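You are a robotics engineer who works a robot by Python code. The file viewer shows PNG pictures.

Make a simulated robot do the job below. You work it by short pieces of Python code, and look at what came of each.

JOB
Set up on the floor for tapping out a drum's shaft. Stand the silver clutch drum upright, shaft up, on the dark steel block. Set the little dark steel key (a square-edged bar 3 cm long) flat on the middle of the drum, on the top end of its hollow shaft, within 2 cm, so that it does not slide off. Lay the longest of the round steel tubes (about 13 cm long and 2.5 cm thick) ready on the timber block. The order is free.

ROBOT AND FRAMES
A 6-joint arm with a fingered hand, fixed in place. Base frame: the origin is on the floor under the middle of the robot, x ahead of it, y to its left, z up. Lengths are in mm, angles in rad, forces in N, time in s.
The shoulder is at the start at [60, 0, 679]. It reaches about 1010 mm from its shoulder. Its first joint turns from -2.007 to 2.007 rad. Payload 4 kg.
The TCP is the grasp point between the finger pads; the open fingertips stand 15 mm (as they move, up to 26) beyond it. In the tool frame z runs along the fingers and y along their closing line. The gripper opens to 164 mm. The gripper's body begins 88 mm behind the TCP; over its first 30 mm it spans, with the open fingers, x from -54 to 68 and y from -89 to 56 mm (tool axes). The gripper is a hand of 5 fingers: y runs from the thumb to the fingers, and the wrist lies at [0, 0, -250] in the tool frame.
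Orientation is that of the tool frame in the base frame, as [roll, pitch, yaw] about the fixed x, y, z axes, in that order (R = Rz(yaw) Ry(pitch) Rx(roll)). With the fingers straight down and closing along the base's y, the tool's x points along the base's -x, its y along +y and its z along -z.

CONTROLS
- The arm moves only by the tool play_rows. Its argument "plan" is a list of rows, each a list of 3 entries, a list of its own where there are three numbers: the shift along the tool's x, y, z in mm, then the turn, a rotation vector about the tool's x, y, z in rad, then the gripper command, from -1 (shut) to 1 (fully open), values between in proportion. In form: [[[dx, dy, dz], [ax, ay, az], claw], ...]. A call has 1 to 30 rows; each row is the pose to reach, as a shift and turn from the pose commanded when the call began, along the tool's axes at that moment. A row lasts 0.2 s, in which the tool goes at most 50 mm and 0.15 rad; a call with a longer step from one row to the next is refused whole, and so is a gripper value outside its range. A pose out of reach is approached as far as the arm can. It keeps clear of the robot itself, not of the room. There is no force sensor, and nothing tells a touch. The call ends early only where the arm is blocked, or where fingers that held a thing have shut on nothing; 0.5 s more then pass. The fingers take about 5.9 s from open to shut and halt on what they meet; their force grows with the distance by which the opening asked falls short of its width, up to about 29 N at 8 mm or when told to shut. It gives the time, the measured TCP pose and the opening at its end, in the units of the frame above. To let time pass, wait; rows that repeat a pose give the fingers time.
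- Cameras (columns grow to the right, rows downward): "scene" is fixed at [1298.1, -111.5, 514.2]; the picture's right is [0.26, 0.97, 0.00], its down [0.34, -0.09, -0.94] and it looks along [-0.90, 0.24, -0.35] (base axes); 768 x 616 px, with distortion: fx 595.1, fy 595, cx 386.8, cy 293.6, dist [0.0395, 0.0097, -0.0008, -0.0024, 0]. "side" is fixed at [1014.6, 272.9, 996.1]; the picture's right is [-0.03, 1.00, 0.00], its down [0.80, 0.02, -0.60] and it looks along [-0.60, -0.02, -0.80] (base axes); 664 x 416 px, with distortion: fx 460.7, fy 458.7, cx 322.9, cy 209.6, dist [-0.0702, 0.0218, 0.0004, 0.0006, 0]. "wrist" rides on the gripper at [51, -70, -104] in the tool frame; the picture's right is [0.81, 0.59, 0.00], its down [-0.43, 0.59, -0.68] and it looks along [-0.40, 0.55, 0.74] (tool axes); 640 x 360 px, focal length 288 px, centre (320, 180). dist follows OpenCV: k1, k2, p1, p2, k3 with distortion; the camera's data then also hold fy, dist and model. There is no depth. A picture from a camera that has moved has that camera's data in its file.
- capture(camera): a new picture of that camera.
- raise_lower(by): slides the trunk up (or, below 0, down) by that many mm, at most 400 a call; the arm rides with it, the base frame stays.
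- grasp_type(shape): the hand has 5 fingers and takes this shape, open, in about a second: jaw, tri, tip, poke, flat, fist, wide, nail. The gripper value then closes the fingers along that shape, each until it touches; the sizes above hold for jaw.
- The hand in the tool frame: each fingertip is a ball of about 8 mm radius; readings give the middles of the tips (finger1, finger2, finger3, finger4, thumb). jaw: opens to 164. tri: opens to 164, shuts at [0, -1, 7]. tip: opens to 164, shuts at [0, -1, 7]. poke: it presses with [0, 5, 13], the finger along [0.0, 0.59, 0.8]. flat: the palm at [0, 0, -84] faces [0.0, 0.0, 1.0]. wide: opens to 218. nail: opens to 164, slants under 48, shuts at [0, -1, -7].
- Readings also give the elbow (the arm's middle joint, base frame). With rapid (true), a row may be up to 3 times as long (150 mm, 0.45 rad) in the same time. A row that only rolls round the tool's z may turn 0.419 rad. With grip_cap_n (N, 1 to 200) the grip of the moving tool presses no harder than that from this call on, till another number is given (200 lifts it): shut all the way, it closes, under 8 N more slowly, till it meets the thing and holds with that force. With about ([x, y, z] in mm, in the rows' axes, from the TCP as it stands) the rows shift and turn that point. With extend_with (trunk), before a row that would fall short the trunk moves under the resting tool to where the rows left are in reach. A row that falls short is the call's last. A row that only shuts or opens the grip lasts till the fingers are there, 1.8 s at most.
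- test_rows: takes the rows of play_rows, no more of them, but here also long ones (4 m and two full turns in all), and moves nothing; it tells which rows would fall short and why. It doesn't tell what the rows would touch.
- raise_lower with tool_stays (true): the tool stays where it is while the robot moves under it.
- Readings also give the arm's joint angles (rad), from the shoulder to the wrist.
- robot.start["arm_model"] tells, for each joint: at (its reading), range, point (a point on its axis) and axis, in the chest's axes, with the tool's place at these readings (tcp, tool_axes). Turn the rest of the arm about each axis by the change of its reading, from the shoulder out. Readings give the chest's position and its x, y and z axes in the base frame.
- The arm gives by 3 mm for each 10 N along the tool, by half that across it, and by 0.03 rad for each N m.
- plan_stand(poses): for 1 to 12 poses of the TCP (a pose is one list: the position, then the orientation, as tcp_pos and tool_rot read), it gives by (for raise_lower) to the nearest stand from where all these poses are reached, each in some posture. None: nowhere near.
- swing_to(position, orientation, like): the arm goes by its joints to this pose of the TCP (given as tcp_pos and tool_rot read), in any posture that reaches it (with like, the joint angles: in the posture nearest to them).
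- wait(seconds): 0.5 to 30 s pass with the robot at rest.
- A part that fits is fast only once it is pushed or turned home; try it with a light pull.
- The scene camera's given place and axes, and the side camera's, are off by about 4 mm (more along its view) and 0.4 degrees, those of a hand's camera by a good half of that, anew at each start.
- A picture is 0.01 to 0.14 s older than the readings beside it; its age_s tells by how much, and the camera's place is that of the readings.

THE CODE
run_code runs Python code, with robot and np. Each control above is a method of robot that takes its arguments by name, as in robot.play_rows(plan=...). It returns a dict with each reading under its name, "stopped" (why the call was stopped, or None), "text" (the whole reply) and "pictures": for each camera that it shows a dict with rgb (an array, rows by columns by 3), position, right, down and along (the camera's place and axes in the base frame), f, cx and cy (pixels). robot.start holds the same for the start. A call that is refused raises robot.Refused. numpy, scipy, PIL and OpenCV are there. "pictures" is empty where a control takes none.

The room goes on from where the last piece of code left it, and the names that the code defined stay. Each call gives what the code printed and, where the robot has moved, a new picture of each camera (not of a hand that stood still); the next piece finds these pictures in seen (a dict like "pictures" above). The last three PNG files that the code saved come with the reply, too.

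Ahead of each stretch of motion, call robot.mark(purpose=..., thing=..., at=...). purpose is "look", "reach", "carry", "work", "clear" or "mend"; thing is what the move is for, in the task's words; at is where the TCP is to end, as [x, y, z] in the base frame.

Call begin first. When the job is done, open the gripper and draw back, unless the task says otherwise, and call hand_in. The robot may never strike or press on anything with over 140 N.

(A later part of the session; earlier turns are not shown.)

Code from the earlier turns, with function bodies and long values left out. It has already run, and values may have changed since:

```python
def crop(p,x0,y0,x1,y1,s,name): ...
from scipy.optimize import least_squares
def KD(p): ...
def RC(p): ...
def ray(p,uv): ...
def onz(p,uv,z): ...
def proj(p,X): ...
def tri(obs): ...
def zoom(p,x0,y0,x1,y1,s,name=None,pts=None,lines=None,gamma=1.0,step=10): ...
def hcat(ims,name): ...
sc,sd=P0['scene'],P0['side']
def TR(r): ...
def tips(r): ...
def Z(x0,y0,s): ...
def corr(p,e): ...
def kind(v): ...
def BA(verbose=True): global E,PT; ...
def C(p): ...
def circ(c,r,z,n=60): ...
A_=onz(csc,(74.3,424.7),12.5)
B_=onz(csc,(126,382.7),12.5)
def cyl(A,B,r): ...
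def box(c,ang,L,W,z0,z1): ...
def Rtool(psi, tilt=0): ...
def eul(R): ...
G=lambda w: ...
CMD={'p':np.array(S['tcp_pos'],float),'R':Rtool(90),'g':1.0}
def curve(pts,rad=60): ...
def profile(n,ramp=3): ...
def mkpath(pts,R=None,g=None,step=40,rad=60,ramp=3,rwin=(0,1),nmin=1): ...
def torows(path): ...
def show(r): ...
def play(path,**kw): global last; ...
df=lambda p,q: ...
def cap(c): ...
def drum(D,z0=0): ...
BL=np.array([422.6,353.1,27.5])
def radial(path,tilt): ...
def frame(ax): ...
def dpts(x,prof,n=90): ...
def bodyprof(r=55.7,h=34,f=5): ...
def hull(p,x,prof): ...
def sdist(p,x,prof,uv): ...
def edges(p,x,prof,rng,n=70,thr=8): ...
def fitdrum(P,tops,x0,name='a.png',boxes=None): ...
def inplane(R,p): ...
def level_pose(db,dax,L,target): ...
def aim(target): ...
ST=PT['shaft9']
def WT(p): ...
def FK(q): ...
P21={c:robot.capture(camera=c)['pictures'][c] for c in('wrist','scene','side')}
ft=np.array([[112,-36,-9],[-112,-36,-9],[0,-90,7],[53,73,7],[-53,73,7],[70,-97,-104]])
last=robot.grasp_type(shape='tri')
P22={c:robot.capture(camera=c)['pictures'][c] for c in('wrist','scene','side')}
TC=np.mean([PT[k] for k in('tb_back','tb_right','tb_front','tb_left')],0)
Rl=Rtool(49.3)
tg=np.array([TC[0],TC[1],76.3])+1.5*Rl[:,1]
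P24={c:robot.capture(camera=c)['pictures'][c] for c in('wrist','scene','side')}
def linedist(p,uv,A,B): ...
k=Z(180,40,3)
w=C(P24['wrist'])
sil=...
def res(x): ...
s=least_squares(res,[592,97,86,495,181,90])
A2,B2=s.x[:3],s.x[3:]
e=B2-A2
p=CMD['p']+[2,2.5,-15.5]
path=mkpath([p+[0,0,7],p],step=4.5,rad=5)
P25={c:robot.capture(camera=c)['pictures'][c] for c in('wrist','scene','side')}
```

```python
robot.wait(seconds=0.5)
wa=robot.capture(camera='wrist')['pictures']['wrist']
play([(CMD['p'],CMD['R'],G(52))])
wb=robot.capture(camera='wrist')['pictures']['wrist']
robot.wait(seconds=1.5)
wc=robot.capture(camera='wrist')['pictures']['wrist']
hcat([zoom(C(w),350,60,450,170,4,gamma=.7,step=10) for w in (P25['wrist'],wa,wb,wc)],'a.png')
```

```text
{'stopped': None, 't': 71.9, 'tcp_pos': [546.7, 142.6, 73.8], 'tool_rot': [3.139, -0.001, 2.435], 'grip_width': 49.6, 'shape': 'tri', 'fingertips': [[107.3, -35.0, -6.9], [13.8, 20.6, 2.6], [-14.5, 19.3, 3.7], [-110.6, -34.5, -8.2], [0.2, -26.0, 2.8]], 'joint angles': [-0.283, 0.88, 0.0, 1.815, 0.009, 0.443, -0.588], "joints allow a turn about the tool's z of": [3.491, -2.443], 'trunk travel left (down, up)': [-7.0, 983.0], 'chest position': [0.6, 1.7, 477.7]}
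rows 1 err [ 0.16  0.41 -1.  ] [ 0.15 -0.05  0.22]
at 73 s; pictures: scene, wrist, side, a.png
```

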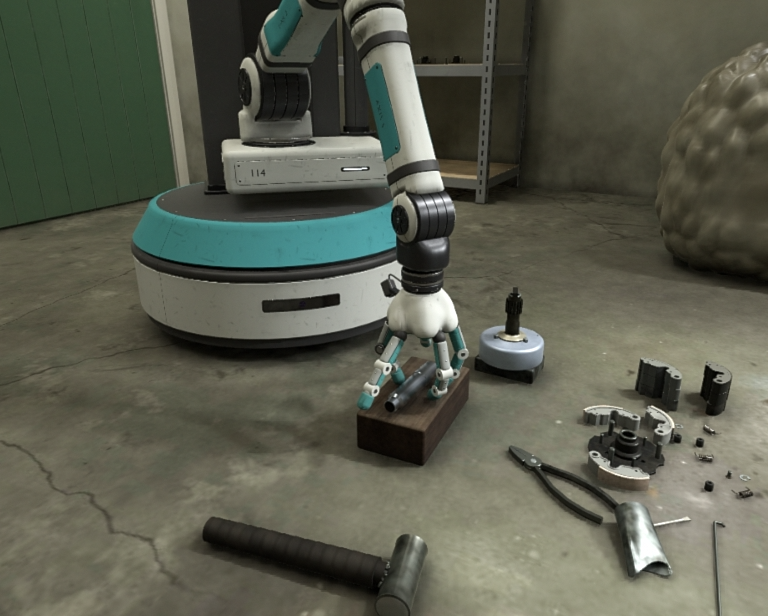

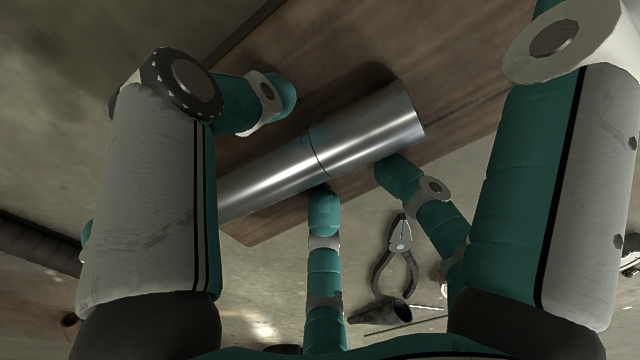

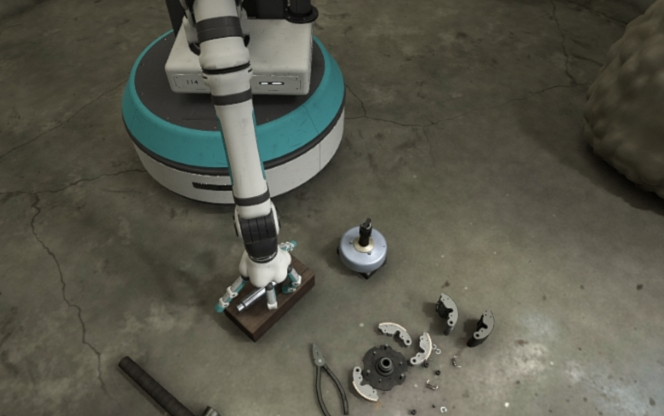

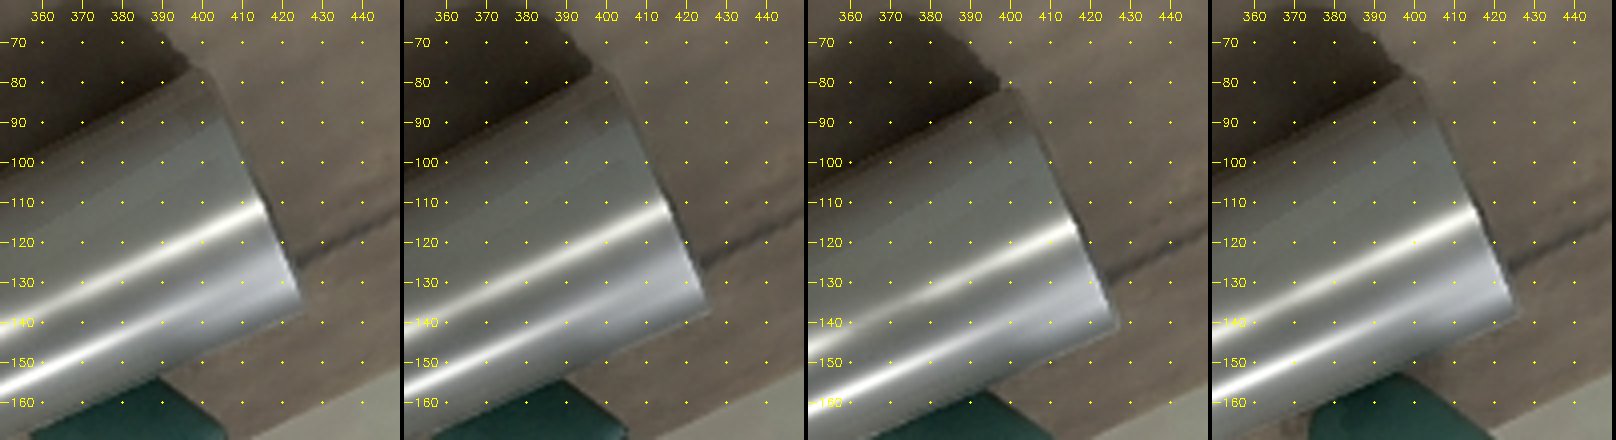

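```python
up=CMD['p']+[0,0,215]
robot.mark(purpose='clear',thing='longest round steel tube',at=up.tolist())
path=mkpath([up],None,1.0,step=17,ramp=4,nmin=20)
path=[(p,R,CMD['g'] if i<2 else g) for i,(p,R,g) in enumerate(path)]
play(path,grip_cap_n=200)
Pa={c:robot.capture(camera=c)['pictures'][c] for c in('scene','side')}
show(robot.wait(seconds=2))
Pz={c:robot.capture(camera=c)['pictures'][c] for c in('wrist','scene','side')}
hcat([zoom(C(Pz['scene']),345,275,560,475,4,gamma=.7,step=50),zoom(C(Pz['side']),210,205,400,350,4,gamma=.7,step=50)],'a.png')
hcat([df(Pz['scene'],sc),df(Pz['side'],sd)],'b.png')
hcat([df(Pz['scene'],Pa['scene']),df(Pz['side'],Pa['side'])],'c.png')
```

```text
{'stopped': None, 't': 77.9, 'tcp_pos': [546.3, 144.2, 290.4], 'tool_rot': [3.139, -0.001, 2.435], 'grip_width': 163.2, 'shape': 'tri', 'fingertips': [[108.5, -36.4, -7.5], [53.6, 72.2, 6.2], [-52.9, 73.6, 7.2], [-112.7, -37.3, -10.2], [0.1, -90.2, 5.9]], 'joint angles': [-0.284, 0.422, 0.0, 1.885, 0.005, 0.829, -0.583], "joints allow a turn about the tool's z of": [3.491, -2.443], 'trunk travel left (down, up)': [-7.0, 983.0], 'chest position': [0.5, 1.6, 477.8]}
rows 20 err [-0.24  2.01  0.6 ] [ 0.15 -0.05  0.22]
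{'stopped': None, 't': 79.9, 'tcp_pos': [546.6, 144.5, 290.4], 'tool_rot': [3.139, -0.001, 2.435], 'grip_width': 163.2, 'shape': 'tri', 'fingertips': [[108.5, -36.4, -7.5], [53.6, 72.2, 6.2], [-52.9, 73.6, 7.2], [-112.7, -37.3, -10.2], [0.1, -90.2, 5.9]], 'joint angles': [-0.284, 0.424, 0.0, 1.885, 0.005, 0.829, -0.583], 'trunk travel left (down, up)': [-7.0, 983.0], 'chest position': [0.5, 1.6, 477.8]}
at 80 s; pictures: scene, wrist, side, a.png, b.png, c.png
```

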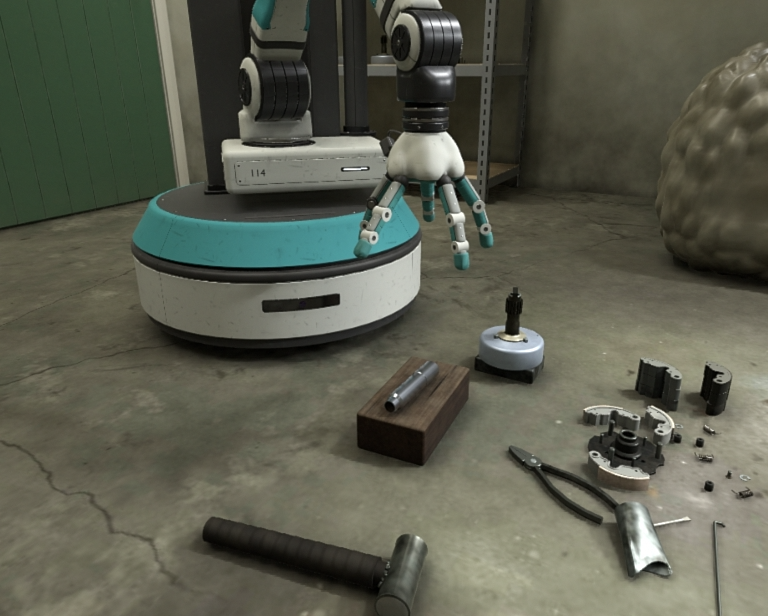

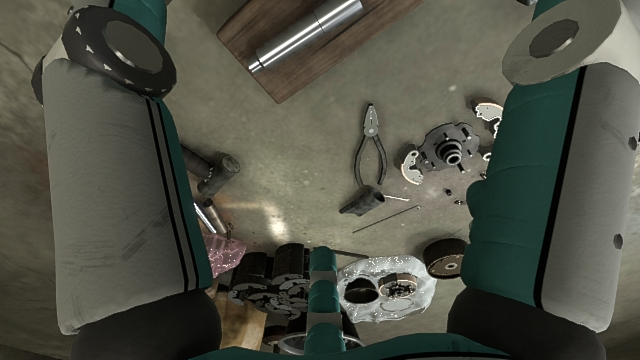

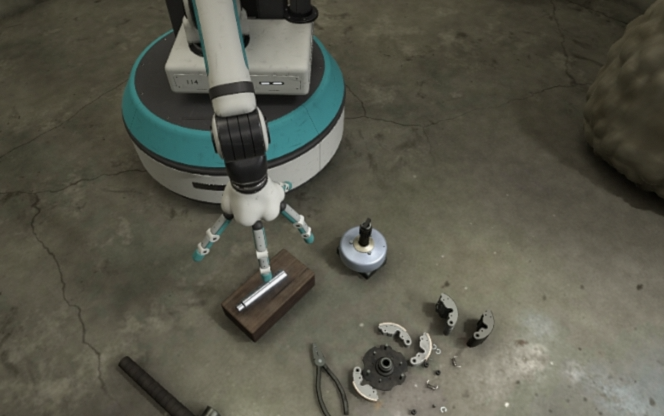

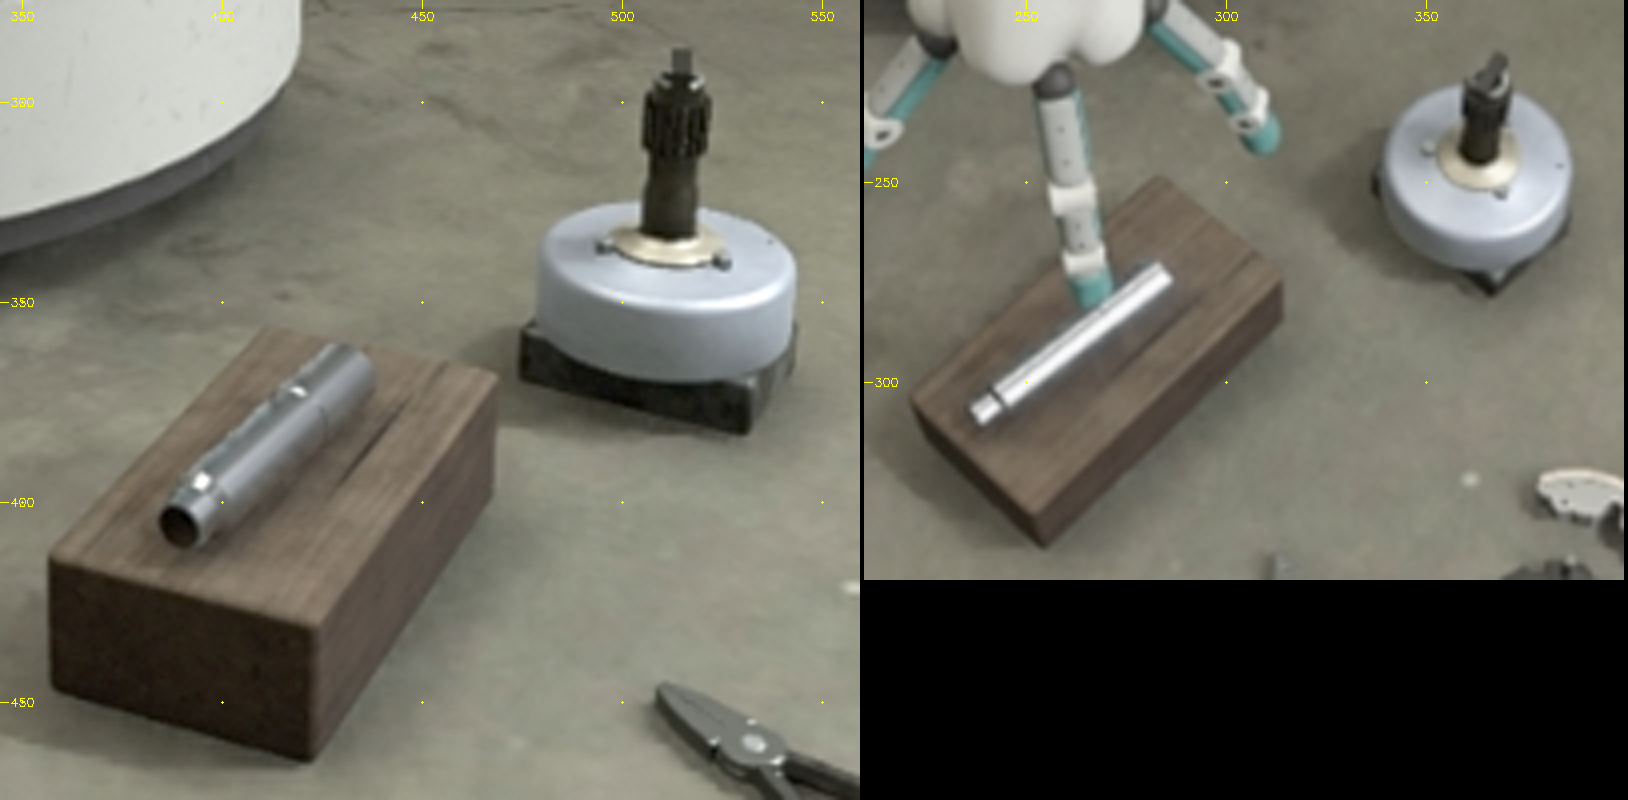

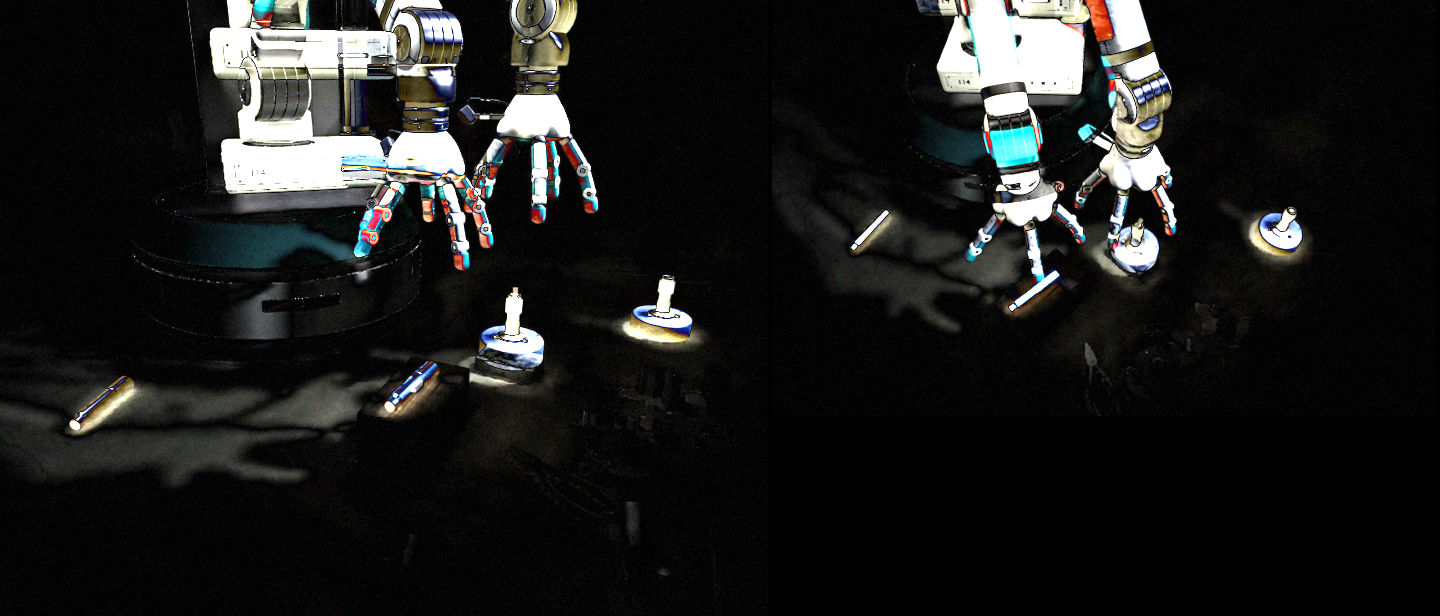

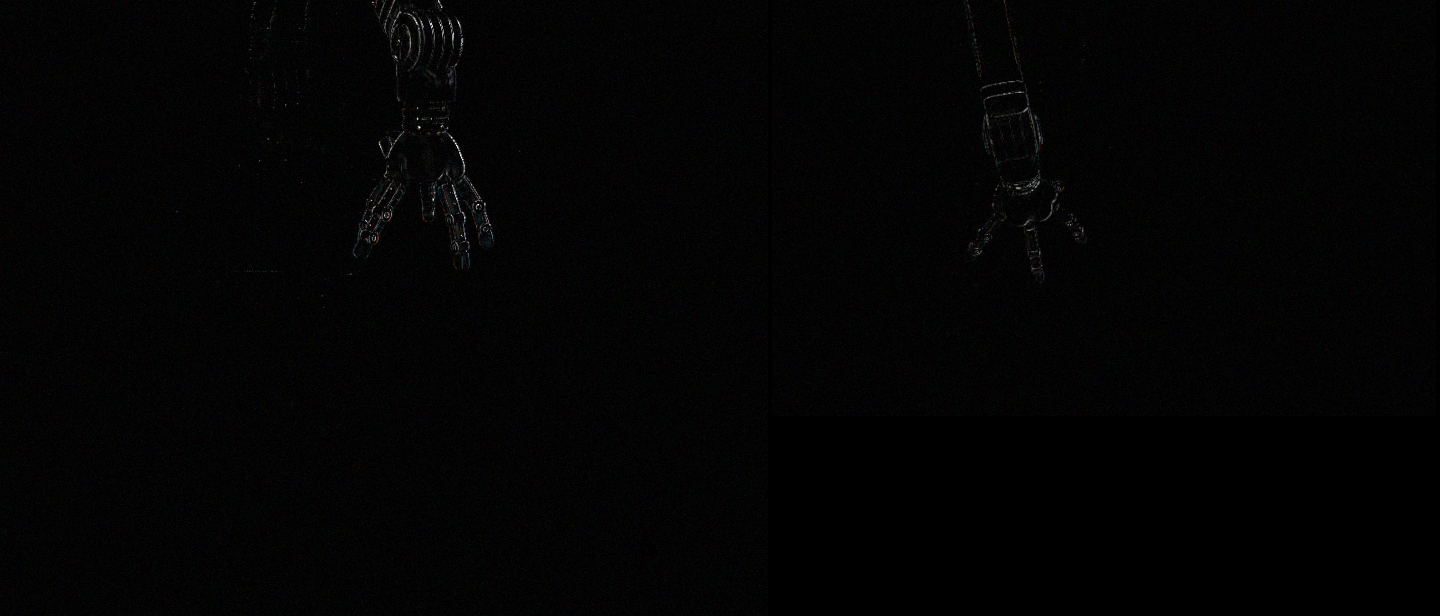

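```python
X,r=tri([(C(Pz['scene']),(515,289.8)),(C(Pz['side']),(366.2,222.5)),(C(P21['wrist']),(325.3,112))])
print(X,r,'offset',np.linalg.norm(X[:2]-ST[:2]),'top over shaft',X[2]-ST[2],'drum off block middle',np.linalg.norm(ST[:2]-BL[:2]))
kb=box(X,np.radians(-27.5),29,8.4,ST[2],ST[2]+7.3)
hcat([zoom(C(Pz['scene']),498,278,532,310,18,gamma=.6,lines=kb),zoom(C(Pz['side']),350,208,382,240,18,gamma=.6,lines=kb)],'a.png')
```

```text
[421.6  354.58 153.03] [0.2, 0.4, 0.2] offset 1.215667232038094 top over shaft 7.272467030789642 drum off block middle 0.5923519298820377
at 80 s; pictures: a.png
```

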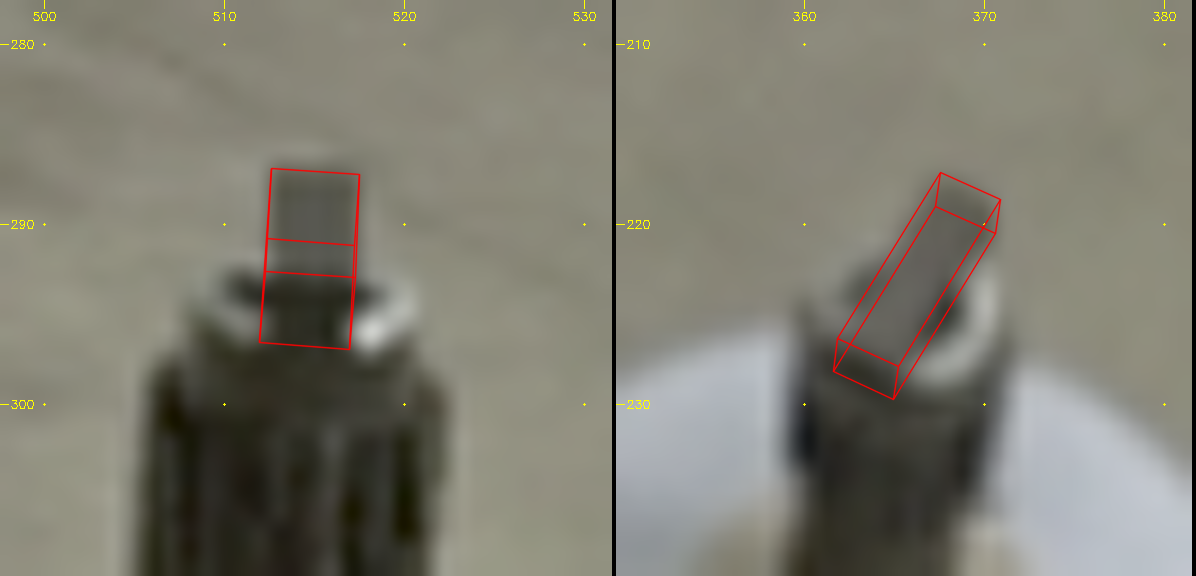

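Request:
hand_in()

```text
Handed in.
```

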